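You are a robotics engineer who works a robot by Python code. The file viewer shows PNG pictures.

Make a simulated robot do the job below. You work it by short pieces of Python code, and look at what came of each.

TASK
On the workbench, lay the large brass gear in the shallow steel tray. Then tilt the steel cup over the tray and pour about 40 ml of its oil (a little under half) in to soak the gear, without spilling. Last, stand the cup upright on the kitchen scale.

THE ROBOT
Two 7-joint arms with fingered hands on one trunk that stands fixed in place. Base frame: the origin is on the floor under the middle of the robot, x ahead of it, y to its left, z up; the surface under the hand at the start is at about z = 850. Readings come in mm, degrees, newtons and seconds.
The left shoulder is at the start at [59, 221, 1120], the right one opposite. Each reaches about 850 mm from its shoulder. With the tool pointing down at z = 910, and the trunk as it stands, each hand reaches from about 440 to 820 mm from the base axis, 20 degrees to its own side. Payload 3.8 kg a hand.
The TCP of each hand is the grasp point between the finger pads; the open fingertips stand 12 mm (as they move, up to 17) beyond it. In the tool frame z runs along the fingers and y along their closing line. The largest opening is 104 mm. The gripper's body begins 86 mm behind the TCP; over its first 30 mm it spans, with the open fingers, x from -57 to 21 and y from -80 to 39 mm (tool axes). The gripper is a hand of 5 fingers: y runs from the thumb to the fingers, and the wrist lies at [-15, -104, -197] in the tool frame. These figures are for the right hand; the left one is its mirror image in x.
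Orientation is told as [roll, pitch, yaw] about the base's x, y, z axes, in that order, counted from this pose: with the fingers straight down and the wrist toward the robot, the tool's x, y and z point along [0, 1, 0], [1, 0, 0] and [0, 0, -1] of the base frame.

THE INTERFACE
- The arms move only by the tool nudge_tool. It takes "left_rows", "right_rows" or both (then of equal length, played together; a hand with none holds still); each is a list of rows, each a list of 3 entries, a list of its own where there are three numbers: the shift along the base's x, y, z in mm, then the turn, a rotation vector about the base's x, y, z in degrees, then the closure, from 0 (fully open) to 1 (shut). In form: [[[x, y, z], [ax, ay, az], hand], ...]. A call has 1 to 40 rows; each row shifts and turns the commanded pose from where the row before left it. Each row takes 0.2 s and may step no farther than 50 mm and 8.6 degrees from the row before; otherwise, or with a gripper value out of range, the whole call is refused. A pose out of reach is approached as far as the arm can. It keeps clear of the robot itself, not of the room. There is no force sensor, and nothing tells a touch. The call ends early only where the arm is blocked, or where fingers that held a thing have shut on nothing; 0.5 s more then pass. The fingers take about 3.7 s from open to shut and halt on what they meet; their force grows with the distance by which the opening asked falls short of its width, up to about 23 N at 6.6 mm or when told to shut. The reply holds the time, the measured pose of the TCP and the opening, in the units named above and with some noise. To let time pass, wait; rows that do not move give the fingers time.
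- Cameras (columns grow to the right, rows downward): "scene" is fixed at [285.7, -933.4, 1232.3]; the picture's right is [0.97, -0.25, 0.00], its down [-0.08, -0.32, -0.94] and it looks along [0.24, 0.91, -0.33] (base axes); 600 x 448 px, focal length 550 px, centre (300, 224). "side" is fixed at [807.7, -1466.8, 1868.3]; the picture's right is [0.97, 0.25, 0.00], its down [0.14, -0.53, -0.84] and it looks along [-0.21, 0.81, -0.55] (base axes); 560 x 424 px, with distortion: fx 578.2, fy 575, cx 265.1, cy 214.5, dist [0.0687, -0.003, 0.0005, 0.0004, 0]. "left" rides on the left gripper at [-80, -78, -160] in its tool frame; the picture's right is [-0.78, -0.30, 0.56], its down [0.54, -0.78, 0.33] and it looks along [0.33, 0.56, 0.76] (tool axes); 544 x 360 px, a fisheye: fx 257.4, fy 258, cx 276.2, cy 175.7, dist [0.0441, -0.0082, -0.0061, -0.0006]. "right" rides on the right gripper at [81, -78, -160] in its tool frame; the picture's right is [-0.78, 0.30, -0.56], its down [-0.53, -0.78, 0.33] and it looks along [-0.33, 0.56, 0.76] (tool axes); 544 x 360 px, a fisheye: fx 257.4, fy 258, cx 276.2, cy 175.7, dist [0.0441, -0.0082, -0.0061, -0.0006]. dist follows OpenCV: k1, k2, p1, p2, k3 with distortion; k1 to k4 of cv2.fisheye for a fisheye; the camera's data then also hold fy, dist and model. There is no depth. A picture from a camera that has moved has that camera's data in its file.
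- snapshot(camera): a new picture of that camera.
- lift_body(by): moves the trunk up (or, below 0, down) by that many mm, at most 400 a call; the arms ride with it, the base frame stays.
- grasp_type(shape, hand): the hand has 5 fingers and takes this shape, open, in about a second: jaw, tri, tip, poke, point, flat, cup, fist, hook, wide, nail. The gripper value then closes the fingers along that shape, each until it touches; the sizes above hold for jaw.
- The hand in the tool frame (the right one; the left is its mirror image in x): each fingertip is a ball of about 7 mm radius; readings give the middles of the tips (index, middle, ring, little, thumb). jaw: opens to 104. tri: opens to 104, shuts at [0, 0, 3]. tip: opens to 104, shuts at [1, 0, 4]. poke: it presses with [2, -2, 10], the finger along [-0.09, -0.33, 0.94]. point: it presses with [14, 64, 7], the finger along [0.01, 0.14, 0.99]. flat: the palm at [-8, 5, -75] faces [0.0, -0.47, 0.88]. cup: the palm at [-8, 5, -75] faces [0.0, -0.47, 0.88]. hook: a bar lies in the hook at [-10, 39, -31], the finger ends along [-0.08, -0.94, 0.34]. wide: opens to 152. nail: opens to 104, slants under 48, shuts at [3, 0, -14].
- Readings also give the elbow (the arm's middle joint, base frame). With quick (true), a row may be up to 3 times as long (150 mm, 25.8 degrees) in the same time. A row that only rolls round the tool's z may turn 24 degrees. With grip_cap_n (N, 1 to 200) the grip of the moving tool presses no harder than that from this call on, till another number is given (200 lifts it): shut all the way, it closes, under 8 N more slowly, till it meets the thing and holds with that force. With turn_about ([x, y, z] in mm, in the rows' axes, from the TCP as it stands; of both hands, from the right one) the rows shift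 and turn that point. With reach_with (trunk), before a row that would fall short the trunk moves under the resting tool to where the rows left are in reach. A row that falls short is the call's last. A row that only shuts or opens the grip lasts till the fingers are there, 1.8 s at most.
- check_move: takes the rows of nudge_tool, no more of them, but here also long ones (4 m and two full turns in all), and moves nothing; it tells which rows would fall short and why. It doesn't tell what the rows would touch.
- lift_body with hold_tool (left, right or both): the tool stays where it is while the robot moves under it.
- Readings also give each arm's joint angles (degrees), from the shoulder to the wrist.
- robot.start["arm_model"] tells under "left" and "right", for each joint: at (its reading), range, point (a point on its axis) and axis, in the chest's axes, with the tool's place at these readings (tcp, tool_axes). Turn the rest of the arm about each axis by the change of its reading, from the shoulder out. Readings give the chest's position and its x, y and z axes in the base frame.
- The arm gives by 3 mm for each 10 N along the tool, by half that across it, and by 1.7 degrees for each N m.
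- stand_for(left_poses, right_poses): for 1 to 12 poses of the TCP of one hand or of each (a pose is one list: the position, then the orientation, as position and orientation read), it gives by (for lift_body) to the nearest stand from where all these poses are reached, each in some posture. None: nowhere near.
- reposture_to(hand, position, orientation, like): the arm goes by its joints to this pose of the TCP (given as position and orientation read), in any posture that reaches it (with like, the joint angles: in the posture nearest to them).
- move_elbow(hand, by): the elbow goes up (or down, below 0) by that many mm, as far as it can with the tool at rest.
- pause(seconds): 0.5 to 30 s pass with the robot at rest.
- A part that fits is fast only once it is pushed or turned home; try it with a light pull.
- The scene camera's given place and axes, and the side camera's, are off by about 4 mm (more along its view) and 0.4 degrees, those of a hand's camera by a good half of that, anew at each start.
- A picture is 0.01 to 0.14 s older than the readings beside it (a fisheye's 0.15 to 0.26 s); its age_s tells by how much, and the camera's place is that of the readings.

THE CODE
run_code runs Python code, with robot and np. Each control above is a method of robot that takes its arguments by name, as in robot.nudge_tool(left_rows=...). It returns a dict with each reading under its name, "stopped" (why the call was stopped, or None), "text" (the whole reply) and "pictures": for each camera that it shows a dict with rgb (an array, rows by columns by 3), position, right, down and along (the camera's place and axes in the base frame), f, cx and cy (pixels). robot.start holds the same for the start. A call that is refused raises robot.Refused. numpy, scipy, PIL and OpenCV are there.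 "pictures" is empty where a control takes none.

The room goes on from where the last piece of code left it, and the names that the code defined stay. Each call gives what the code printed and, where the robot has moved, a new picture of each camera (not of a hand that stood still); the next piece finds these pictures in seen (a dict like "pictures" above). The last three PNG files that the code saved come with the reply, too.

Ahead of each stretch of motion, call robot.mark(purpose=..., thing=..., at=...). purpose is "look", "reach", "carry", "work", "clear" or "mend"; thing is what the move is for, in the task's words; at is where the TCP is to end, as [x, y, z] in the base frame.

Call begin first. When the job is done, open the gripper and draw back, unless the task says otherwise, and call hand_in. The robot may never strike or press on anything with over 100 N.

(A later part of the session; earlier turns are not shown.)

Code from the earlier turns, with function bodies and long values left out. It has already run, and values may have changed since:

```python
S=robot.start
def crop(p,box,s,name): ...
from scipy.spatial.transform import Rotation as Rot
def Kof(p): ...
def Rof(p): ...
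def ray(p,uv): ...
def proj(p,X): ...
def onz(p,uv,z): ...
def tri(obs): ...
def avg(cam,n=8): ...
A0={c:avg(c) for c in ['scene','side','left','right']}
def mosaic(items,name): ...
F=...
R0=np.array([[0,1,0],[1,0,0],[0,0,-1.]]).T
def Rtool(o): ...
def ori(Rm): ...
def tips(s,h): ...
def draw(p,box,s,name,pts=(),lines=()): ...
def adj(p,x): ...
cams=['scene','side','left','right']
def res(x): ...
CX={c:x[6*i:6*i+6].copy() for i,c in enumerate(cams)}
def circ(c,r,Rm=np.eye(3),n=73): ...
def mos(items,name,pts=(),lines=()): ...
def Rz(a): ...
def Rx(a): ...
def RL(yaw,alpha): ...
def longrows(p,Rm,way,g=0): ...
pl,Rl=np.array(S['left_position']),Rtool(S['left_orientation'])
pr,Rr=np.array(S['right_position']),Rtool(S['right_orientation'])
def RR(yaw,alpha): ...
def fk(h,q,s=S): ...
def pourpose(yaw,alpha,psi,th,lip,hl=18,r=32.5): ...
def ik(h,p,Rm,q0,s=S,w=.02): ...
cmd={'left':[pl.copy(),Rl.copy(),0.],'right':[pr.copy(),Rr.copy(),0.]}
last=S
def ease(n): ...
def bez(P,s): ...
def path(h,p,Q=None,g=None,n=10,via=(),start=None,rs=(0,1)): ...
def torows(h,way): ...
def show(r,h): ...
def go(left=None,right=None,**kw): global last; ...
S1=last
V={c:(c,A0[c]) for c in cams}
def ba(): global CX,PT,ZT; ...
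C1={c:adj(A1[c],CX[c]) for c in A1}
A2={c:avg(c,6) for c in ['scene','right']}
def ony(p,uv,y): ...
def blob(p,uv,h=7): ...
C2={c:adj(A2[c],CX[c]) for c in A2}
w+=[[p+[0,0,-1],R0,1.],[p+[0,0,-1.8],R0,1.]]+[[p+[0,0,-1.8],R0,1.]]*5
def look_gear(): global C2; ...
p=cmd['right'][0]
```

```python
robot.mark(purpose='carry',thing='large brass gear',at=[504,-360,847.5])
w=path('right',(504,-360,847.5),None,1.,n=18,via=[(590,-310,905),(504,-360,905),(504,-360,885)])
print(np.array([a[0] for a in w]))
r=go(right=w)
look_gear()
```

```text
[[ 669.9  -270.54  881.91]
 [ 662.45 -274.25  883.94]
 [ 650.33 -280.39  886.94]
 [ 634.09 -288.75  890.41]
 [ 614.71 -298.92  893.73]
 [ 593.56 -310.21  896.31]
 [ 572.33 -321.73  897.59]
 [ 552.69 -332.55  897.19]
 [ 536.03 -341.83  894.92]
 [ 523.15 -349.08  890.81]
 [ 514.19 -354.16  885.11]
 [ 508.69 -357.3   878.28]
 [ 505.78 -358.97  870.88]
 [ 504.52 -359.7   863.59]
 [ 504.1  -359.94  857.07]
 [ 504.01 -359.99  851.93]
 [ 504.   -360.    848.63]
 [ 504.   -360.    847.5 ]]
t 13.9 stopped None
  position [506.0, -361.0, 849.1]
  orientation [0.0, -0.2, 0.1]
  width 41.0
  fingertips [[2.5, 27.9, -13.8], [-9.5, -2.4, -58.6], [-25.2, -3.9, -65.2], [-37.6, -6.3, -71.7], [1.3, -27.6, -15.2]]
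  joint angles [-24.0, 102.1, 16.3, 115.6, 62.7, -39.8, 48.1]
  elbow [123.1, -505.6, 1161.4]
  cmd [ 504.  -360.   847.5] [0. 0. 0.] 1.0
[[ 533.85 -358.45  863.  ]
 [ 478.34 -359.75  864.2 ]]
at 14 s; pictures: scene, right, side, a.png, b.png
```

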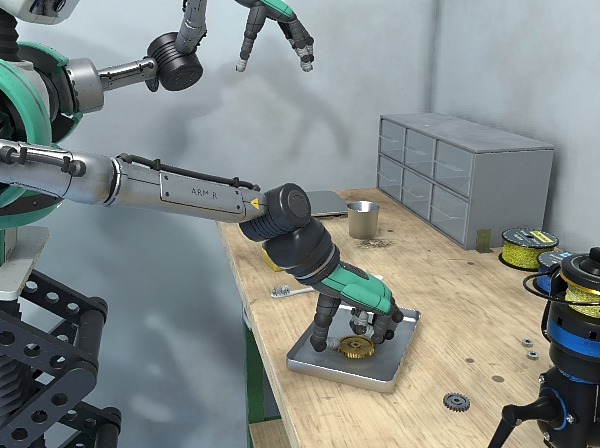

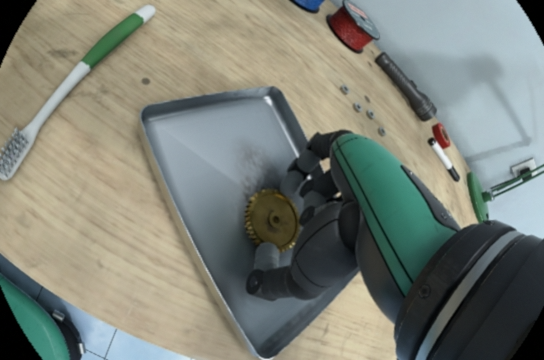

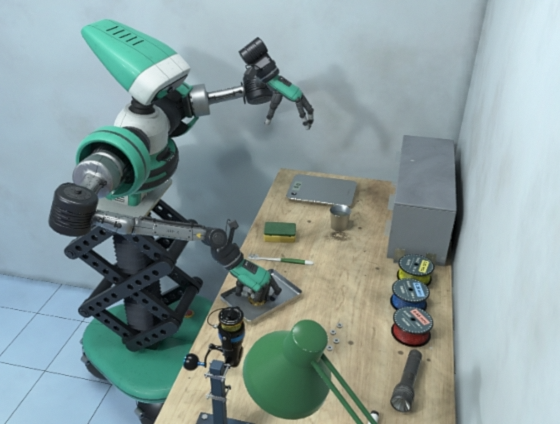

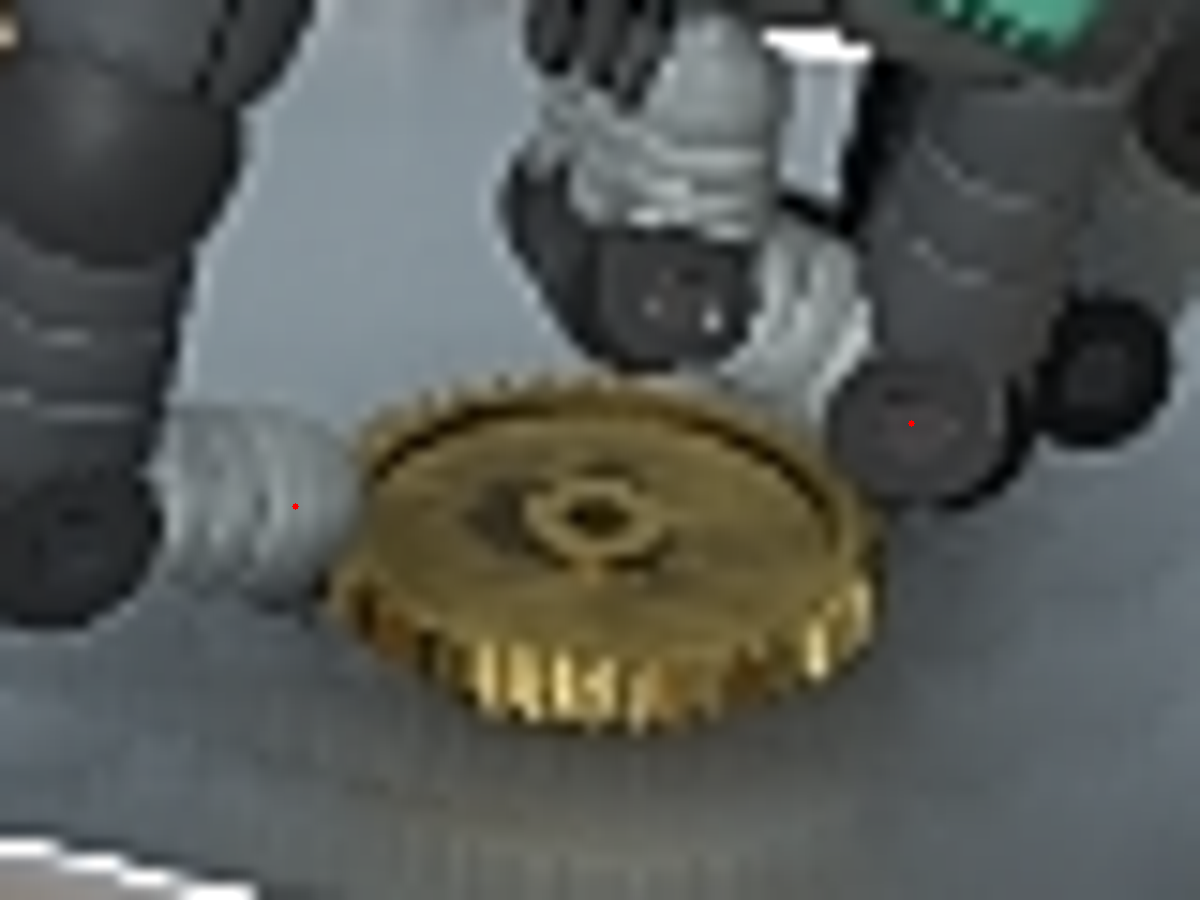

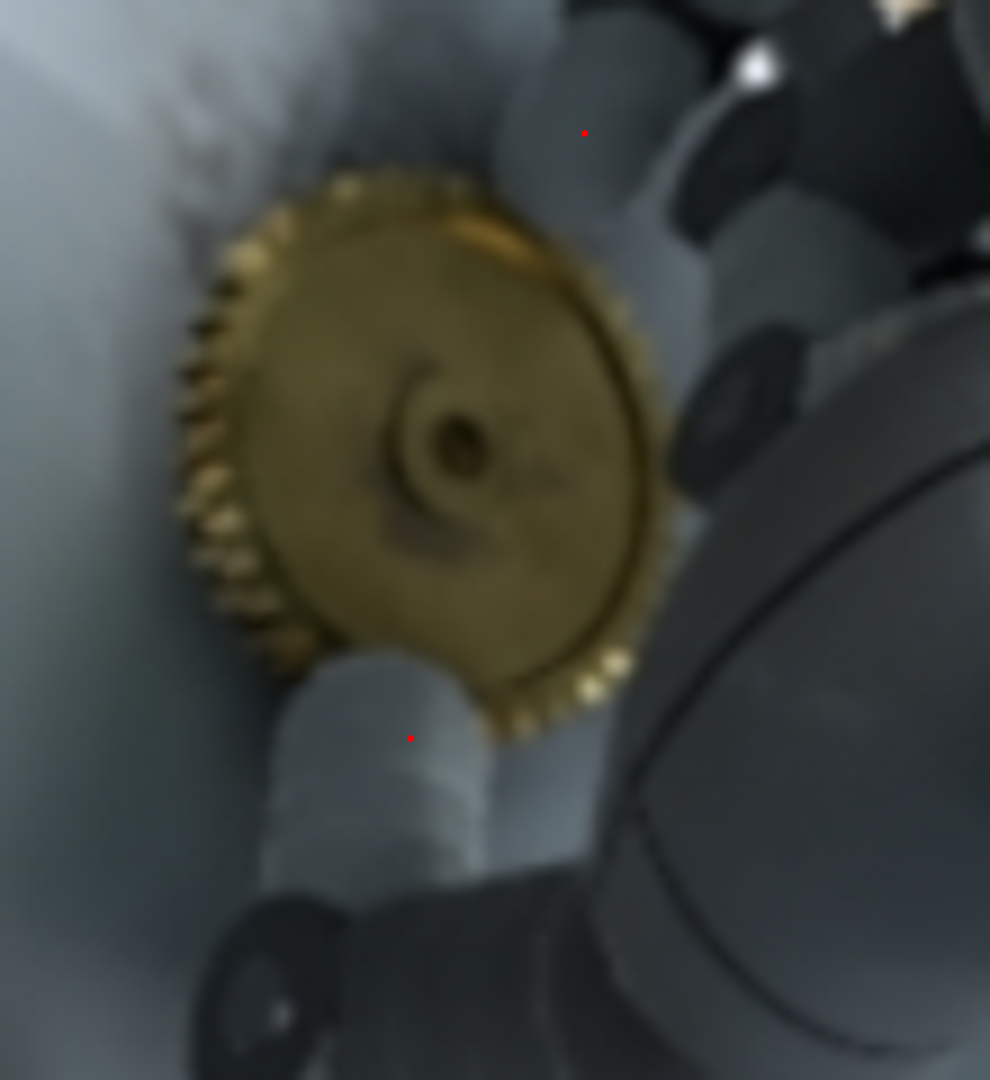

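```python
robot.mark(purpose='clear',thing='large brass gear',at=[420,-480,1010])
p=cmd['right'][0]
w=[[p+[0,0,z],R0,g] for z,g in [(-1,.6),(-.5,.56),(1.5,.52),(4,.48),(8,.47)]]
w2=path('right',(420,-480,1010),R0,.47,n=12,via=[p+[0,0,90],p+[-20,-30,150]],start=w[-1])
for i,a in enumerate(w2): a[2]=.47*float(np.clip(1-(i-2)/9,0,1))
print(robot.check_move(right_rows=torows('right',w+w2))['text'])
r=go(right=w+w2)
A4={c:avg(c,8) for c in cams}; C4={c:adj(A4[c],CX[c]) for c in cams}
crop(C4['scene'],(270,280,440,400),6,'a.png')
```

```text
every row is in reach
right fingertips at the last pose, as now bent (base frame): [[448.0, -477.0, 1025.0], [419.0, -488.0, 1070.0], [417.0, -504.0, 1077.0], [415.0, -516.0, 1082.0], [393.0, -478.0, 1026.0]]
t 17.8 stopped None
  position [420.4, -480.0, 1010.6]
  orientation [0.1, -0.1, 0.0]
  width 96.5
  fingertips [[0.7, 56.3, 3.0], [-8.8, -3.6, -48.2], [-24.8, -7.1, -55.8], [-36.2, -8.2, -62.4], [0.5, -58.6, 1.4]]
  joint angles [-4.8, 64.5, 48.4, 114.8, 73.5, -91.0, 5.0]
  elbow [50.2, -494.2, 1013.4]
  cmd [ 420. -480. 1010.] [0. 0. 0.] 0.0
at 19 s; pictures: scene, right, side, a.png
```

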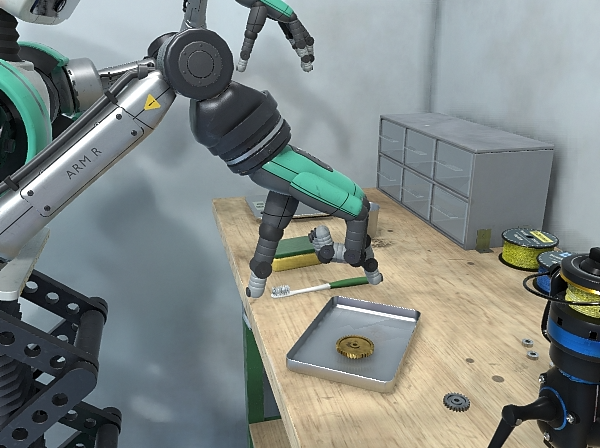

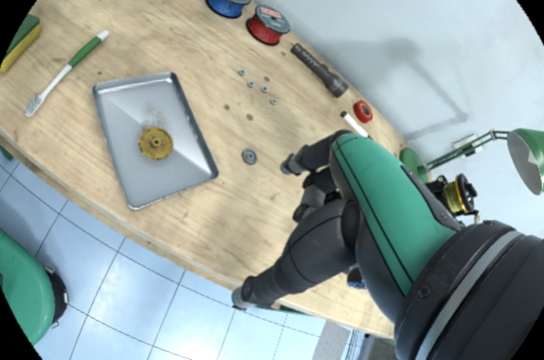

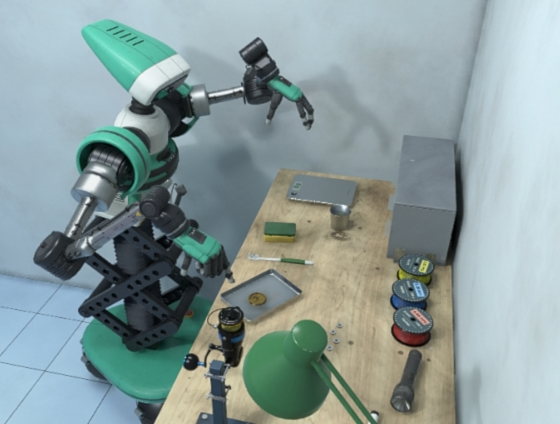

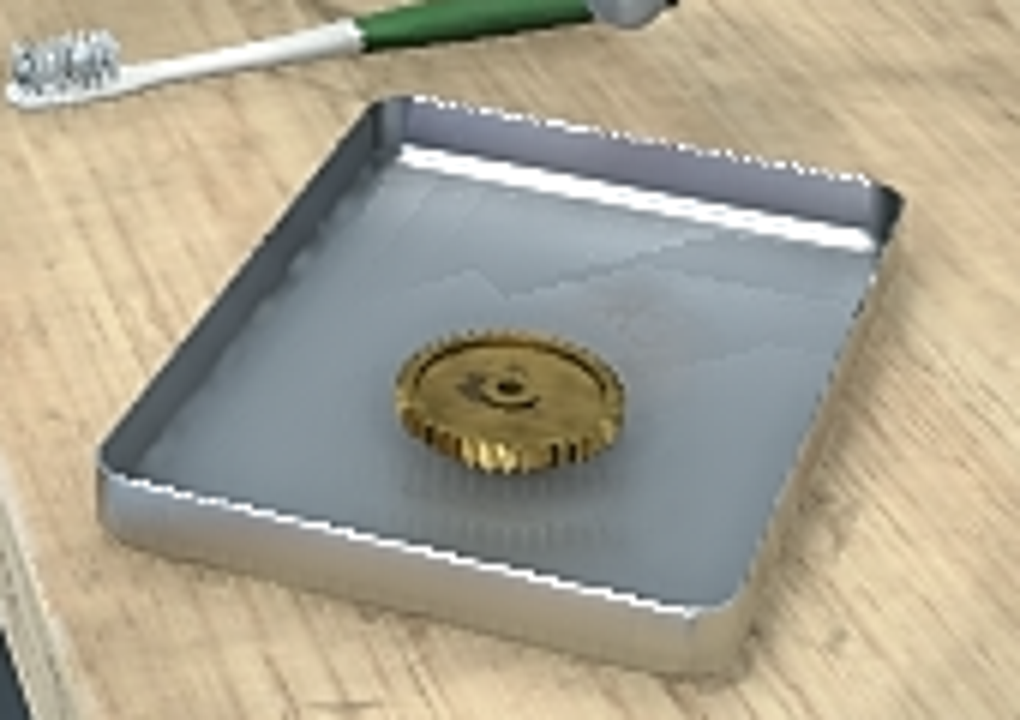

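```python
Qg=RL(15,40); cg=np.array([662.4,36.,891.])
pre=cg-Qg[:,2]*65
robot.mark(purpose='reach',thing='steel cup',at=[float(v) for v in pre])
r=robot.grasp_type(shape='tri',hand='left'); show(r,'left')
w=path('left',pre,Qg,0.,n=16,via=[cg-Qg[:,2]*170],rs=(0,.92))
print(robot.check_move(left_rows=torows('left',w))['text'])
r=go(left=w)
A5={c:avg(c,10) for c in ['left','side']}; S5=last
crop(A5['left'],(0,0,544,360),2,'a.png')
```

```text
t 19.8 stopped None
  position [491.0, 45.2, 1175.0]
  orientation [0.0, -0.1, 0.0]
  width 102.1
  fingertips [[-8.3, 58.6, 3.2], [9.1, 60.0, 4.5], [24.6, -8.3, -49.9], [35.4, -9.5, -55.2], [-0.2, -59.8, 2.1]]
  joint angles [107.1, 23.3, -53.9, 100.0, 64.5, -115.3, 62.1]
  elbow [332.3, 314.7, 1170.7]
  cmd [ 492.6   45.4 1175.1] [ 0.  -0.1  0. ] 0.0
every row is in reach
left fingertips at the last pose, as now bent (base frame): [[706.0, 91.0, 938.0], [705.0, 101.0, 924.0], [627.0, 134.0, 947.0], [623.0, 145.0, 942.0], [592.0, 67.0, 933.0]]
t 21.8 stopped stopped in row 7 (left hand): the arm was blocked; the commanded pose is now the measured one
  position [552.3, 89.4, 1095.0]
  orientation [-13.5, -1.0, 3.9]
  width 102.1
  fingertips [[-8.3, 58.6, 3.2], [9.1, 60.0, 4.5], [24.8, -6.9, -55.6], [35.9, -7.4, -62.0], [0.1, -60.6, 1.6]]
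  joint angles [94.1, 39.7, -55.8, 106.0, 63.3, -93.1, 65.0]
  elbow [300.0, 387.5, 1114.5]
  cmd [649.51  84.1  932.78] [-50.   0.  15.] 0.0
t: 21.8
left_position: [552.3, 89.4, 1095.0]
left_orientation: [-13.5, -1.0, 3.9]
left_width: 102.1
left_shape: tri
left_fingertips: [[-8.3, 58.6, 3.2], [9.1, 60.0, 4.5], [24.8, -6.9, -55.6], [35.9, -7.4, -62.0], [0.1, -60.6, 1.6]]
left_joint angles: [94.1, 39.7, -55.8, 106.0, 63.3, -93.1, 65.0]
left_elbow: [300.0, 387.5, 1114.5]
right_position: [420.7, -480.5, 1010.8]
right_orientation: [0.1, 0.0, 0.0]
right_width: 96.0
right_shape: nail
right_fingertips: [[0.7, 56.3, 3.0], [-8.8, -3.6, -48.2], [-24.8, -7.1, -55.8], [-36.2, -8.2, -62.4], [0.5, -58.6, 1.4]]
right_joint angles: [-4.8, 64.7, 48.2, 114.7, 73.5, -90.9, 5.1]
right_elbow: [49.7, -492.9, 1014.2]
left joints allow a turn about the tool's z of: [140.0, -120.0]
trunk travel left (down, up): [-201.0, 256.0]
chest position: [19.4, -1.7, 1126.6]
chest axes: [[0.9853, 0.0003, -0.171], [-0.0002, 1.0, 0.0009], [0.171, -0.0008, 0.9853]]
stopped in row 7 (left hand): the arm was blocked; the commanded pose is now the measured one
at 22 s; pictures: scene, left, side, a.png
```

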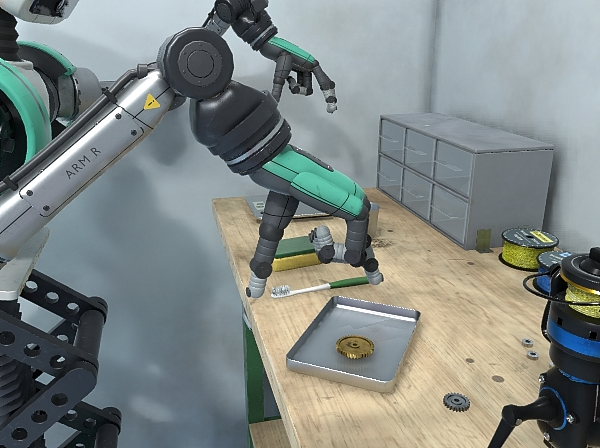

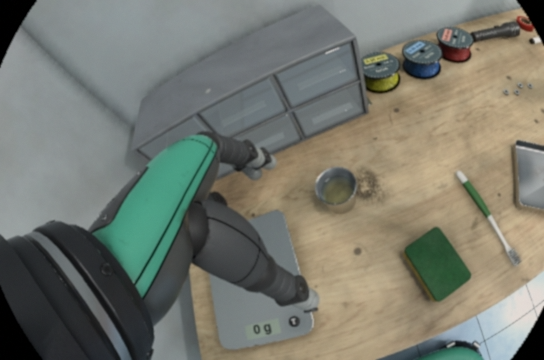

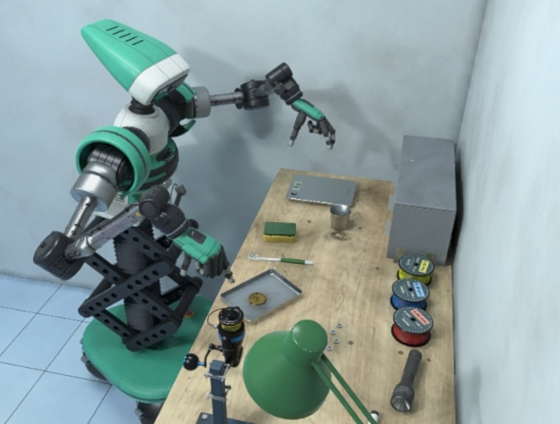

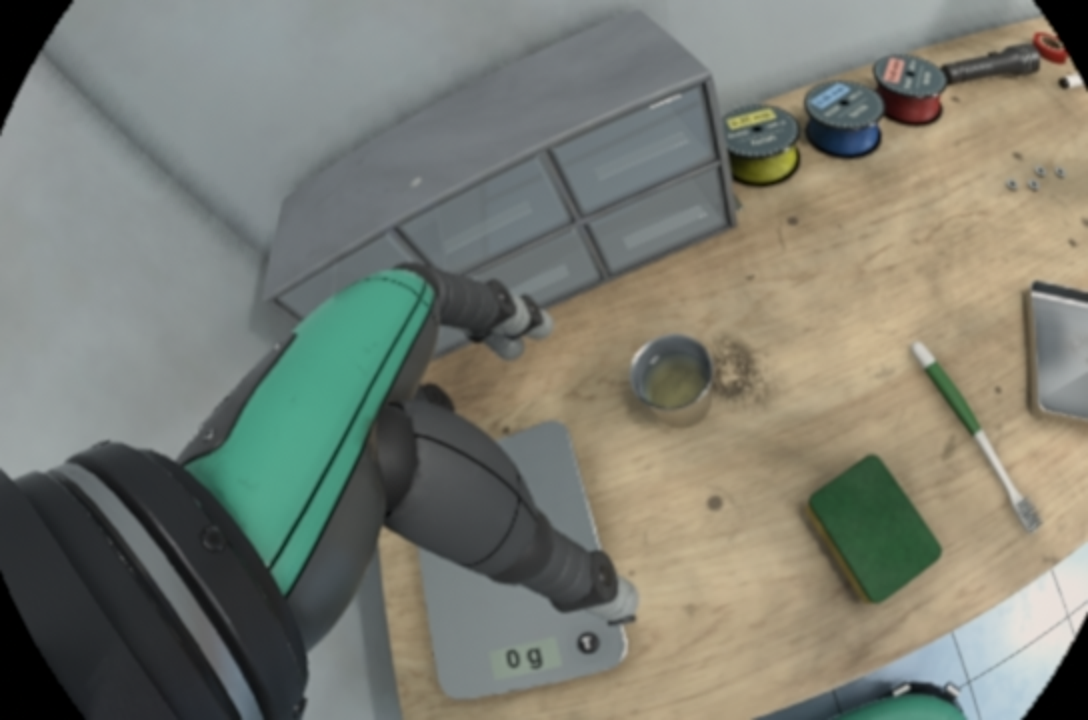

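```python
cmd['left']=[np.array(last['left_position']),Rtool(last['left_orientation']),0.]
C5={c:adj(A5[c],CX[c]) for c in A5}; C5['scene']=adj(avg('scene'),CX['scene'])
def corner(p,v,u0,u1):
    a=p['rgb'][v-2:v+3,u0:u1].astype(float).mean((0,2)); return (u0+np.argmin(a)+.5,v+.5)
obs=[(C5['scene'],corner(C5['scene'],v,415,450)) for v in (20,60,100)]+[(C5['side'],corner(C5['side'],v,450,500)) for v in (20,60,110)]+[(C5['left'],corner(C5['left'],v,u-20,u+20)) for v,u in ((60,55),(100,100))]
A=[];b=[]
for p,uv in obs:
    o,d=ray(p,uv); n=np.array([-d[1],d[0]]); n/=np.linalg.norm(n); A.append(n); b.append(n@o[:2]); print(uv)
X=np.linalg.lstsq(np.array(A),np.array(b),rcond=None)[0]; print('corner',X,np.array(A)@X-b)
print('bench end',onz(C5['side'],(281,168),849.4),onz(C5['side'],(390,181),849.4),onz(C5['scene'],(213,199),849.4))
J=fk('left',last['left_joint angles'],last)[2]; print(J)
draw(C5['side'],(130,30,350,180),5,'a.png',J)
crop(A0['side'],(130,30,350,180),5,'b.png')
draw(C1['scene'],(0,0,450,280),2,'c.png',fk('right',S1['right_joint angles'],S1)[2])
```

```text
(np.float64(436.5), 20.5)
(np.float64(432.5), 60.5)
(np.float64(430.5), 100.5)
(np.float64(482.5), 20.5)
(np.float64(473.5), 60.5)
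(np.float64(462.5), 110.5)
(np.float64(55.5), 60.5)
(np.float64(100.5), 100.5)
corner [996.36 440.21] [ 3.31  1.05  3.9  -0.36 -1.54 -2.86 -3.04 -1.2 ]
bench end [402.24 364.94 849.4 ] [795.57 365.23 849.4 ] [400.49 359.97 849.4 ]
[[  58.52  150.51 1120.15]
 [  58.51  219.51 1120.21]
 [ 125.53  275.42 1113.51]
 [ 299.25  387.21 1112.94]
 [ 362.35  317.52 1168.08]
 [ 439.97  141.81 1281.3 ]
 [ 474.59  133.73 1239.36]]
at 25 s; pictures: a.png, b.png, c.png
```

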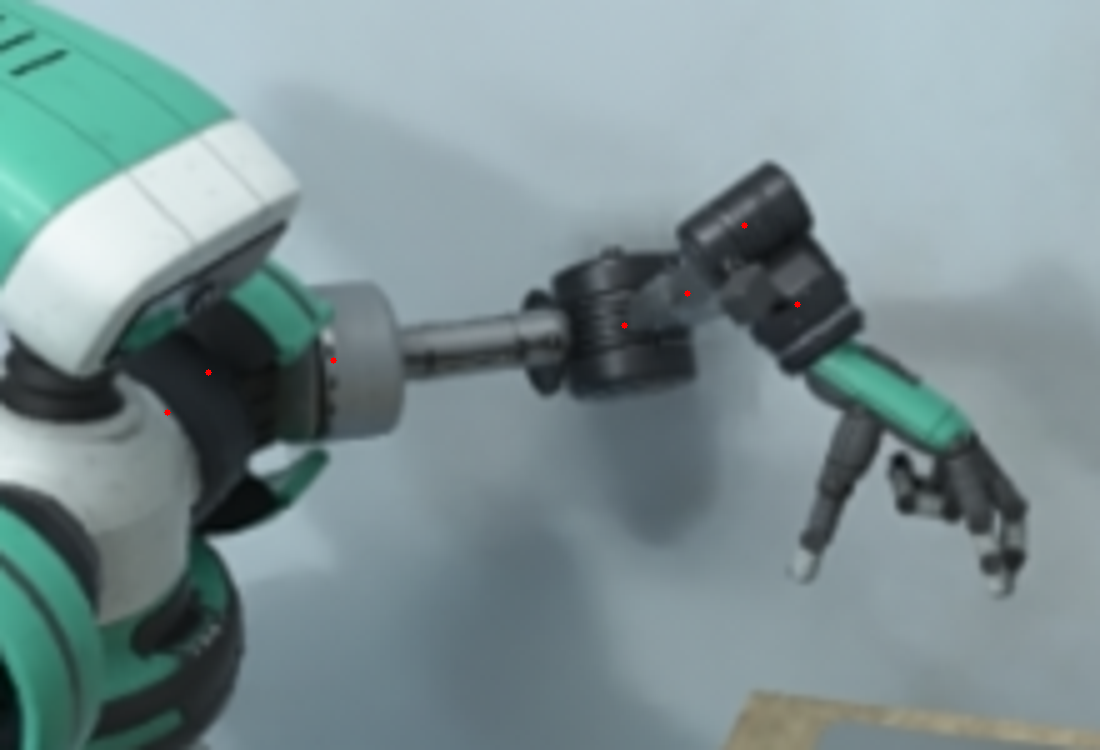

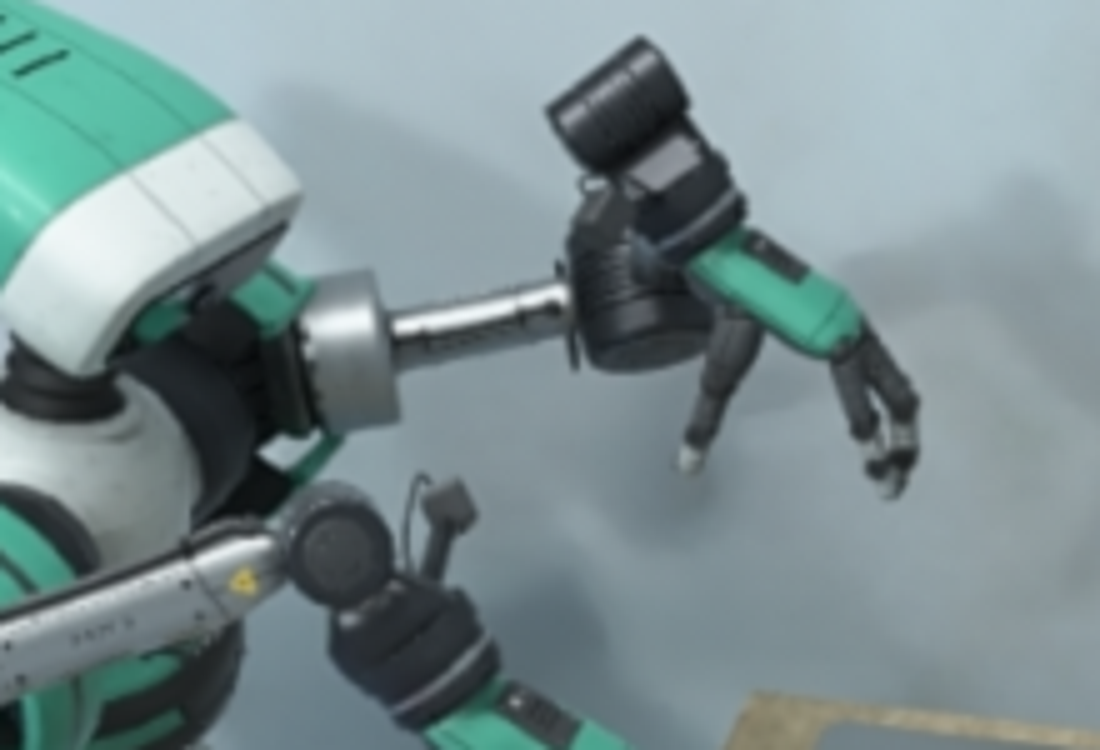

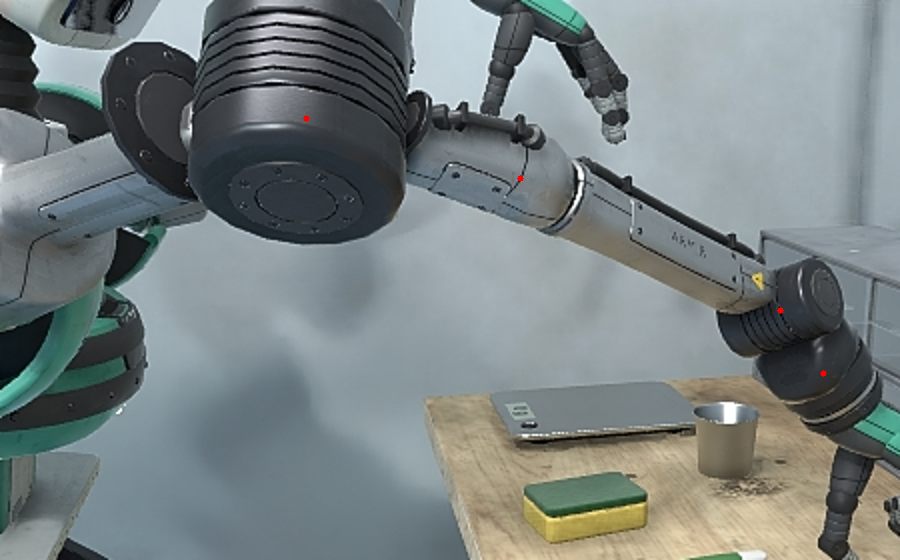

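```python
def jac(h,q,s=S):
    a,b,_=fk(h,q,s); Jm=np.zeros((6,7))
    for i in range(7):
        q2=np.array(q,float); q2[i]+=.01; a2,b2,_=fk(h,q2,s)
        Jm[:,i]=np.r_[a2-a,5*Rot.from_matrix(b2@b.T).as_rotvec(degrees=True)]/.01
    return a,b,Jm
def follow(h,q,way,s=S,kn=0,qn=None):
    q=np.array(q,float); out=[]
    for wp in way:
        p,Q=wp[0],wp[1]
        for it in range(60):
            a,b,Jm=jac(h,q,s); e=np.r_[p-a,5*Rot.from_matrix(Q@b.T).as_rotvec(degrees=True)]; n=np.linalg.norm(e)
            Ji=np.linalg.pinv(Jm)
            if it==0 and kn: q+=kn*(np.eye(7)-Ji@Jm)@(qn-q)
            if n<.05 and it: break
            q+=Ji@e*min(1,15/n)
        out.append(q.copy())
    return np.array(out)
def test(h,q0,way,q1):
    q=follow(h,q0,way)[-1]; print(q.round(1),fk(h,q)[2][3].round(),'\n',np.array(q1),fk(h,q1)[2][3].round())
test('right',S['right_joint angles'],path('right',(675,-268,885),R0,.42,n=14,via=[(660,-272,1030)],start=[pr,Rr,0]),S1['right_joint angles'])
test('right',[-52.7,141.7,39.1,79.9,91.8,-32.8,44.3],path('right',(504,-360,847.5),None,1.,n=18,via=[(590,-310,905),(504,-360,905),(504,-360,885)],start=[np.array([672.4,-269.3,881.2]),R0,0]),[-24.0,102.1,16.3,115.6,62.7,-39.8,48.1])
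p=np.array([504,-360,847.5])
test('right',[-24.0,102.1,16.3,115.6,62.7,-39.8,48.1],path('right',(420,-480,1010),R0,.47,n=12,via=[p+[0,0,90],p+[-20,-30,150]],start=[p,R0,0]),[-4.8,64.5,48.4,114.8,73.5,-91.0,5.0])
test('left',S['left_joint angles'],path('left',cmd['left'][0],cmd['left'][1],0,n=7,start=[pl,Rl,0]),last['left_joint angles'])
```

```text
[-49.8 145.6  33.1  79.1  98.3 -29.5  42.8] [ 287. -374. 1224.] 
 [-53.1 142.4  39.8  78.6  93.  -33.4  43.2] [ 286. -385. 1209.]
[-23.7 101.8  15.9 115.9  62.7 -40.   47.9] [ 120. -506. 1160.] 
 [-24.  102.1  16.3 115.6  62.7 -39.8  48.1] [ 121. -506. 1161.]
[ -4.7  64.3  48.3 114.9  73.3 -91.1   4.9] [  51. -495. 1011.] 
 [ -4.8  64.5  48.4 114.8  73.5 -91.    5. ] [  51. -495. 1012.]
[ 90.1  37.2 -50.5 105.9  60.1 -96.7  63.2] [ 305.  378. 1096.] 
 [ 94.1  39.7 -55.8 106.   63.3 -93.1  65. ] [ 300.  388. 1111.]
at 25 s; pictures: none, as the robot has not moved
```

```python
def swivel(h,q,dz,s=S):
    q=np.array(q,float); p,Q,P=fk(h,q,s); z0=P[3][2]; out=[q.copy()]
    for it in range(400):
        a,b,Jm=jac(h,q,s); n=np.linalg.svd(Jm)[2][-1]
        if (fk(h,q+n,s)[2][3][2]-fk(h,q,s)[2][3][2])*dz<0: n=-n
        q=follow(h,q+n,[(p,Q)],s)[-1]; out.append(q.copy())
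        if abs(fk(h,q,s)[2][3][2]-z0)>=abs(dz): break
    return np.array(out)
def elbow_ext(h,q,s=S):
    P=fk(h,q,s)[2]; ax=np.cross(P[3]-P[1],P[5]-P[3]); ax/=np.linalg.norm(ax)
    return P[3], 58*abs(ax)+52*np.sqrt(1-ax**2)
qs=swivel('left',last['left_joint angles'],-200)
for q in qs[::8]:
    e,x=elbow_ext('left',q); print(q.round(),e.round(),'ymax',(e+x)[1].round())
for dz in [-100,-140]:
  q0=swivel('left',last['left_joint angles'],dz)[-1]
  for gy in [15,40]:
    Q=RL(gy,40); st=cmd['left']; q=q0; print('---',dz,gy)
    segs=[('pre',cg-Q[:,2]*65,Q),('grasp',cg,Q),('lift',cg+[0,0,60],Q),('tray',*pourpose(-15,40,45,0,(528,-330,960))),('p30',*pourpose(-15,40,45,30,(528,-330,925))),('p62',*pourpose(-15,40,45,62,(528,-330,915))),('back',*pourpose(-15,40,45,0,(528,-330,960))),('over',(600,222,950),RL(60,40)),('down',(600,222,905),RL(60,40))]
    for nm,p,QQ in segs:
        w=path('left',p,QQ,0,n=8,start=st); st=w[-1]; qq=follow('left',q,w); q=qq[-1]
        E=[elbow_ext('left',a) for a in qq]
        print(nm,q.round(),E[-1][0].round(),'ymax',round(max((e+x)[1] for e,x in E)),'xmax',round(max((e+x)[0] for e,x in E)),'zmin',round(min((e-x)[2] for e,x in E)))
```

```text
[ 94.  40. -56. 106.  63. -93.  65.] [ 300.  388. 1111.] ymax 460.0
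[ 90.  37. -51. 106.  60. -96.  63.] [ 305.  380. 1096.] ymax 454.0
[ 87.  35. -46. 106.  57. -99.  62.] [ 309.  370. 1081.] ymax 445.0
[  83.   32.  -42.  106.   53. -102.   59.] [ 313.  358. 1067.] ymax 435.0
[  80.   29.  -38.  106.   50. -105.   57.] [ 316.  346. 1053.] ymax 423.0
[  78.   26.  -34.  106.   46. -108.   55.] [ 319.  331. 1039.] ymax 409.0
[  75.   22.  -30.  106.   42. -110.   52.] [ 321.  316. 1027.] ymax 394.0
[  73.   18.  -27.  106.   37. -113.   49.] [ 322.  300. 1016.] ymax 376.0
[  71.   15.  -23.  106.   33. -115.   45.] [ 323.  283. 1006.] ymax 358.0
[  70.   11.  -20.  106.   28. -117.   42.] [323. 265. 998.] ymax 339.0
[  68.    7.  -18.  106.   23. -118.   38.] [322. 247. 991.] ymax 319.0
[  67.    3.  -15.  106.   18. -119.   34.] [321. 229. 986.] ymax 299.0
[  66.   -1.  -12.  106.   13. -120.   30.] [319. 211. 982.] ymax 279.0
[  66.   -4.  -10.  106.    8. -121.   26.] [316. 193. 979.] ymax 259.0
[  65.   -8.   -7.  106.    3. -121.   22.] [313. 175. 978.] ymax 242.0
[  65.   -9.   -7.  106.    2. -121.   21.] [312. 170. 978.] ymax 237.0
[  65.   -9.   -7.  106.    2. -121.   21.] [312. 170. 978.] ymax 237.0
[  65.   -9.   -7.  106.    2. -121.   21.] [312. 170. 978.] ymax 237.0
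[  65.   -9.   -7.  106.    2. -121.   21.] [312. 170. 978.] ymax 237.0
[  65.   -9.   -7.  106.    2. -121.   21.] [312. 170. 978.] ymax 237.0
[  65.   -9.   -7.  106.    2. -121.   21.] [312. 170. 978.] ymax 237.0
[  65.   -9.   -7.  106.    2. -121.   21.] [312. 170. 978.] ymax 237.0
[  65.   -9.   -7.  106.    2. -121.   21.] [312. 170. 978.] ymax 237.0
[  65.   -9.   -7.  106.    2. -121.   21.] [312. 170. 978.] ymax 237.0
[  65.   -9.   -7.  106.    2. -121.   21.] [312. 170. 978.] ymax 237.0
[  65.   -9.   -7.  106.    2. -121.   21.] [312. 170. 978.] ymax 237.0
[  65.   -9.   -7.  106.    2. -121.   21.] [312. 170. 978.] ymax 237.0
[  65.   -9.   -7.  106.    2. -121.   21.] [312. 170. 978.] ymax 237.0
[  65.   -9.   -7.  106.    2. -121.   21.] [312. 170. 978.] ymax 237.0
[  65.   -9.   -7.  106.    2. -121.   21.] [312. 170. 978.] ymax 237.0
[  65.   -9.   -7.  106.    2. -121.   21.] [312. 170. 978.] ymax 237.0
[  65.   -9.   -7.  106.    2. -121.   21.] [312. 170. 978.] ymax 237.0
[  65.   -9.   -7.  106.    2. -121.   21.] [312. 170. 978.] ymax 237.0
[  65.   -9.   -7.  106.    2. -121.   21.] [312. 170. 978.] ymax 237.0
[  65.   -9.   -7.  106.    2. -121.   21.] [312. 170. 978.] ymax 237.0
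[  65.   -9.   -7.  106.    2. -121.   21.] [312. 170. 978.] ymax 237.0
[  65.   -9.   -7.  106.    2. -121.   21.] [312. 170. 978.] ymax 237.0
[  65.   -9.   -7.  106.    2. -121.   21.] [312. 170. 978.] ymax 237.0
[  65.   -9.   -7.  106.    2. -121.   21.] [312. 170. 978.] ymax 237.0
[  65.   -9.   -7.  106.    2. -121.   21.] [312. 170. 978.] ymax 237.0
[  65.   -9.   -7.  106.    2. -121.   21.] [312. 170. 978.] ymax 237.0
[  65.   -9.   -7.  106.    2. -121.   21.] [312. 170. 978.] ymax 237.0
[  65.   -9.   -7.  106.    2. -121.   21.] [312. 170. 978.] ymax 237.0
[  65.   -9.   -7.  106.    2. -121.   21.] [312. 170. 978.] ymax 237.0
[  65.   -9.   -7.  106.    2. -121.   21.] [312. 170. 978.] ymax 237.0
[  65.   -9.   -7.  106.    2. -121.   21.] [312. 170. 978.] ymax 237.0
[  65.   -9.   -7.  106.    2. -121.   21.] [312. 170. 978.] ymax 237.0
[  65.   -9.   -7.  106.    2. -121.   21.] [312. 170. 978.] ymax 237.0
[  65.   -9.   -7.  106.    2. -121.   21.] [312. 170. 978.] ymax 237.0
[  65.   -9.   -7.  106.    2. -121.   21.] [312. 170. 978.] ymax 237.0
[  65.   -9.   -7.  106.    2. -121.   21.] [312. 170. 978.] ymax 237.0
--- -100 15
pre [ 40.  13. -12.  98.  34. -67.  50.] [228. 280. 887.] ymax 373 xmax 374 zmin 820
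grasp [ 40.   8. -16.  91.  29. -59.  51.] [228. 252. 881.] ymax 350 xmax 290 zmin 816
lift [ 45.   8. -16.  94.  29. -67.  54.] [250. 251. 898.] ymax 324 xmax 310 zmin 817
tray [ 59. -23. -36.  61.  30. -54.  46.] [272.  90. 964.] ymax 318 xmax 349 zmin 833
p30 [ 57. -20. -49.  68.   9. -50.  47.] [268. 100. 951.] ymax 176 xmax 348 zmin 880
p62 [ 57. -19. -62.  72. -17. -49.  48.] [266. 102. 948.] ymax 176 xmax 346 zmin 872
back [ 58. -23. -36.  61.  30. -54.  46.] [271.  89. 963.] ymax 174 xmax 348 zmin 873
over [ 26.   9.  -6. 122.  -9. -81.  83.] [166. 263. 849.] ymax 330 xmax 343 zmin 787
down [ 20.   9.  -6. 120. -11. -74.  85.] [138. 264. 840.] ymax 331 xmax 220 zmin 778
--- -100 40
pre [ 35.  13. -23. 110.   1. -73.  86.] [208. 272. 871.] ymax 372 xmax 374 zmin 802
grasp [ 38.   8. -28.  98.  -4. -65.  89.] [219. 245. 874.] ymax 346 xmax 288 zmin 802
lift [ 43.   6. -26. 101.  -2. -73.  87.] [243. 240. 891.] ymax 320 xmax 310 zmin 807
tray [ 62. -19. -43.  61.  35. -52.  51.] [284. 104. 970.] ymax 312 xmax 361 zmin 823
p30 [ 61. -17. -55.  68.  13. -49.  53.] [283. 113. 962.] ymax 188 xmax 361 zmin 887
p62 [ 62. -16. -68.  72. -13. -51.  54.] [282. 111. 962.] ymax 188 xmax 360 zmin 885
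back [ 62. -20. -42.  61.  35. -52.  51.] [283. 103. 970.] ymax 185 xmax 361 zmin 885
over [ 27.  19. -10. 122.  -4. -82.  92.] [169. 312. 863.] ymax 385 xmax 357 zmin 792
down [ 21.  20. -11. 120.  -7. -75.  95.] [143. 312. 853.] ymax 386 xmax 225 zmin 784
--- -140 15
pre [ 40. -17.  12.  98.  15. -78.  24.] [226. 142. 891.] ymax 237 xmax 372 zmin 822
grasp [ 38. -20.   9.  91.  12. -68.  24.] [215. 124. 889.] ymax 214 xmax 280 zmin 819
lift [ 43. -21.   8.  94.  10. -76.  28.] [236. 122. 906.] ymax 197 xmax 291 zmin 820
tray [ 50. -41. -10.  61.   9. -60.  27.] [221.  26. 970.] ymax 191 xmax 297 zmin 836
p30 [ 42. -37. -26.  68.  -6. -50.  21.] [202.  34. 942.] ymax 112 xmax 296 zmin 879
p62 [ 37. -33. -41.  72. -29. -41.  22.] [188.  45. 921.] ymax 122 xmax 278 zmin 866
back [ 50. -41. -10.  61.   8. -60.  27.] [220.  25. 971.] ymax 121 xmax 295 zmin 867
over [ 28. -28.  12. 122. -25. -71.  50.] [166.  90. 879.] ymax 166 xmax 284 zmin 805
down [ 22. -28.  12. 120. -22. -64.  51.] [142.  91. 869.] ymax 167 xmax 221 zmin 795
--- -140 40
pre [ 28. -19.  -4. 110. -13. -70.  56.] [173. 123. 866.] ymax 237 xmax 371 zmin 800
grasp [ 30. -21.  -5.  98. -17. -60.  60.] [179. 115. 873.] ymax 195 xmax 242 zmin 800
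lift [ 35. -22.  -5. 101. -18. -68.  59.] [202. 107. 889.] ymax 188 xmax 267 zmin 806
tray [ 51. -35. -18.  61.  15. -59.  33.] [235.  45. 963.] ymax 179 xmax 312 zmin 822
p30 [ 46. -31. -33.  68.  -2. -51.  29.] [222.  55. 939.] ymax 133 xmax 311 zmin 885
p62 [ 43. -28. -48.  72. -26. -44.  30.] [213.  65. 923.] ymax 141 xmax 299 zmin 863
back [ 51. -36. -18.  61.  15. -59.  33.] [234.  43. 963.] ymax 140 xmax 310 zmin 865
over [ 26. -18.   7. 122. -21. -75.  59.] [164. 135. 858.] ymax 207 xmax 301 zmin 790
down [ 20. -17.   7. 120. -20. -67.  60.] [138. 136. 849.] ymax 208 xmax 217 zmin 781
at 25 s; pictures: none, as the robot has not moved
```

```python
robot.mark(purpose='mend',thing='left elbow off the side wall',at=[float(v) for v in cmd['left'][0]])
r=robot.move_elbow(hand='left',by=-75); last=r; print(r['text'])
cmd['left']=[np.array(last['left_position']),Rtool(last['left_orientation']),0.]
def sim(segs):
    st=cmd['left']; q=last['left_joint angles']
    for nm,p,QQ in segs:
        w=path('left',p,QQ,0,n=8,start=st); st=w[-1]; qq=follow('left',q,w); q=qq[-1]
        E=[elbow_ext('left',a) for a in qq]
        print(nm,q.round(),E[-1][0].round(),'ymax',round(max((e+x)[1] for e,x in E)),'xmax',round(max((e+x)[0] for e,x in E)),'zmin',round(min((e-x)[2] for e,x in E)))
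for gy in [25,40]:
    Q=RL(gy,40); print('---',gy)
    sim([('pre',cg-Q[:,2]*65,Q),('grasp',cg,Q),('lift',cg+[0,0,60],Q),('tray',*pourpose(-15,40,45,0,(528,-330,960))),('p30',*pourpose(-15,40,45,30,(528,-330,925))),('p62',*pourpose(-15,40,45,62,(528,-330,915))),('back',*pourpose(-15,40,45,0,(528,-330,960))),('over',(600,222,950),RL(80,40)),('down',(600,222,905),RL(80,40)),('clear',np.array((600,222,905))-RL(80,40)[:,2]*60+[0,0,60],RL(80,40))])
```

```text
t: 25.8
left_position: [552.8, 89.8, 1092.9]
left_orientation: [-13.5, -1.0, 3.9]
left_width: 102.1
left_shape: tri
left_fingertips: [[-8.3, 58.6, 3.2], [9.1, 60.0, 4.5], [24.8, -6.9, -55.6], [35.9, -7.4, -62.0], [0.1, -60.6, 1.6]]
left_joint angles: [77.1, 25.2, -33.3, 106.0, 45.3, -107.8, 54.2]
left_elbow: [319.6, 328.6, 1040.9]
right_position: [420.9, -479.9, 1010.8]
right_orientation: [0.0, 0.0, 0.0]
right_width: 96.0
right_shape: nail
right_fingertips: [[0.7, 56.3, 3.0], [-8.8, -3.6, -48.2], [-24.8, -7.1, -55.8], [-36.2, -8.2, -62.4], [0.5, -58.6, 1.4]]
right_joint angles: [-4.9, 64.6, 48.0, 114.7, 73.3, -90.8, 5.1]
right_elbow: [50.8, -494.5, 1012.4]
trunk travel left (down, up): [-201.0, 256.0]
chest position: [18.9, 0.6, 1127.6]
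chest axes: [[0.9855, 0.0001, -0.1698], [-0.0001, 1.0, 0.0001], [0.1698, -0.0001, 0.9855]]
--- 25
pre [ 41.  25. -25. 105.  26. -62.  76.] [224. 331. 902.] ymax 422 xmax 374 zmin 827
grasp [ 43.  18. -30.  95.  19. -56.  78.] [233. 296. 895.] ymax 407 xmax 300 zmin 821
lift [ 48.  18. -29.  98.  22. -65.  78.] [255. 295. 913.] ymax 373 xmax 318 zmin 822
tray [ 64. -17. -48.  61.  39. -50.  54.] [294. 115. 977.] ymax 367 xmax 370 zmin 838
p30 [ 65. -15. -60.  68.  15. -48.  57.] [294. 122. 972.] ymax 196 xmax 371 zmin 895
p62 [ 66. -15. -72.  72. -11. -51.  59.] [294. 118. 975.] ymax 195 xmax 370 zmin 895
back [ 64. -17. -47.  61.  39. -50.  54.] [293. 114. 976.] ymax 194 xmax 371 zmin 897
over [ 35.  18. -23. 117. -22. -97. 111.] [202. 300. 875.] ymax 376 xmax 366 zmin 800
down [ 30.  19. -24. 115. -24. -92. 116.] [180. 304. 865.] ymax 381 xmax 266 zmin 793
clear [  36.   19.  -21.  128.  -21. -108.  105.] [208. 307. 881.] ymax 383 xmax 270 zmin 793
--- 40
pre [ 42.  23. -33. 110.   7. -72.  98.] [225. 322. 899.] ymax 420 xmax 374 zmin 823
grasp [ 44.  17. -37.  98.   1. -65. 100.] [238. 287. 896.] ymax 398 xmax 308 zmin 821
lift [ 49.  16. -35. 101.   5. -73.  98.] [259. 284. 914.] ymax 365 xmax 327 zmin 822
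tray [ 67. -15. -52.  61.  42. -48.  57.] [301. 123. 984.] ymax 358 xmax 376 zmin 838
p30 [ 68. -13. -63.  68.  17. -47.  61.] [302. 128. 981.] ymax 201 xmax 378 zmin 904
p62 [ 70. -14. -75.  72.  -8. -52.  63.] [302. 121. 986.] ymax 200 xmax 377 zmin 904
back [ 67. -15. -51.  61.  42. -48.  57.] [300. 122. 983.] ymax 200 xmax 378 zmin 907
over [ 38.  24. -27. 117. -17. -99. 116.] [209. 325. 890.] ymax 403 xmax 374 zmin 811
down [ 33.  25. -29. 115. -19. -94. 121.] [188. 329. 879.] ymax 407 xmax 273 zmin 804
clear [  39.   25.  -24.  128.  -15. -110.  111.] [214. 334. 897.] ymax 412 xmax 275 zmin 805
at 26 s; pictures: scene, side
```

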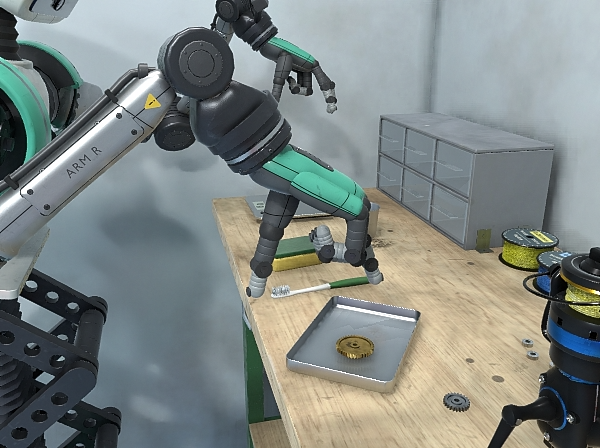

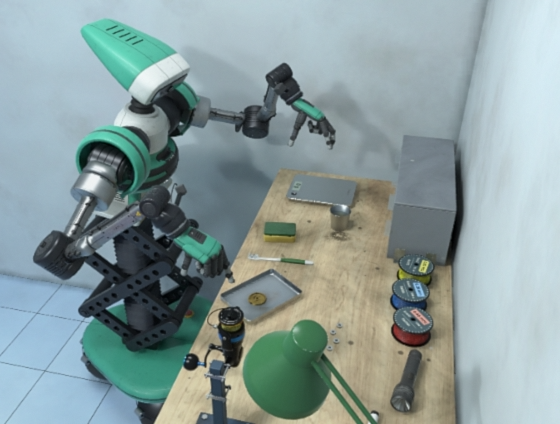

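```python
def safe(w,h='left'):
    qq=follow(h,last[h+'_joint angles'],w); E=[elbow_ext(h,a) for a in qq]
    ym=max((e+x)[1] for e,x in E); print('elbow ymax',round(ym),'end',E[-1][0].round(),'q',qq[-1].round(),'qmin',qq.min(0).round(),'xmax',round(max((e+x)[0] for e,x in E)))
    t=robot.check_move(**{h+'_rows':torows(h,w)})['text'].split('\n')[0]; print(t)
    return ym<415 and t.startswith('every')
Qg=RL(35,40); pre=cg-Qg[:,2]*60
w=path('left',pre,Qg,0.,n=16,via=[(610,55,1010)],rs=(0,1))
if safe(w):
    robot.mark(purpose='reach',thing='steel cup',at=[float(v) for v in pre])
    r=go(left=w)
    A6={c:avg(c,12) for c in ['left','side']}; S6=last; C6={c:adj(A6[c],CX[c]) for c in A6}
    u=proj(C6['left'],(662,36,890))[0].astype(int); box=(u[0]-55,u[1]-55,u[0]+55,u[1]+55); print(box)
    crop(C6['left'],box,10,'a.png')
    draw(C6['left'],box,10,'b.png',lines=[circ((662.3,35.3,908.8),32.3),circ((662.3,35.3,849.4),26.5),circ((662.3,35.3,888),28.5)])
```

```text
elbow ymax 410 end [224. 326. 900.] q [ 41.  24. -31. 108.  13. -68.  92.] qmin [  41.   24.  -33.  106.   13. -108.   54.] xmax 377
every row is in reach
t 31.4 stopped None
  position [635.7, 72.9, 932.4]
  orientation [-50.3, -0.4, 35.0]
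  width 102.1
  fingertips [[-8.3, 58.6, 3.2], [9.1, 60.0, 4.5], [24.8, -6.9, -55.6], [35.9, -7.4, -62.0], [0.1, -60.6, 1.6]]
  joint angles [42.0, 25.0, -31.8, 108.5, 12.5, -67.3, 93.1]
  elbow [219.6, 332.4, 901.2]
  cmd [636.04  73.65 929.57] [-50.   0.  35.] 0.0
(np.int64(256), np.int64(183), np.int64(366), np.int64(293))
at 32 s; pictures: scene, left, side, a.png, b.png
```

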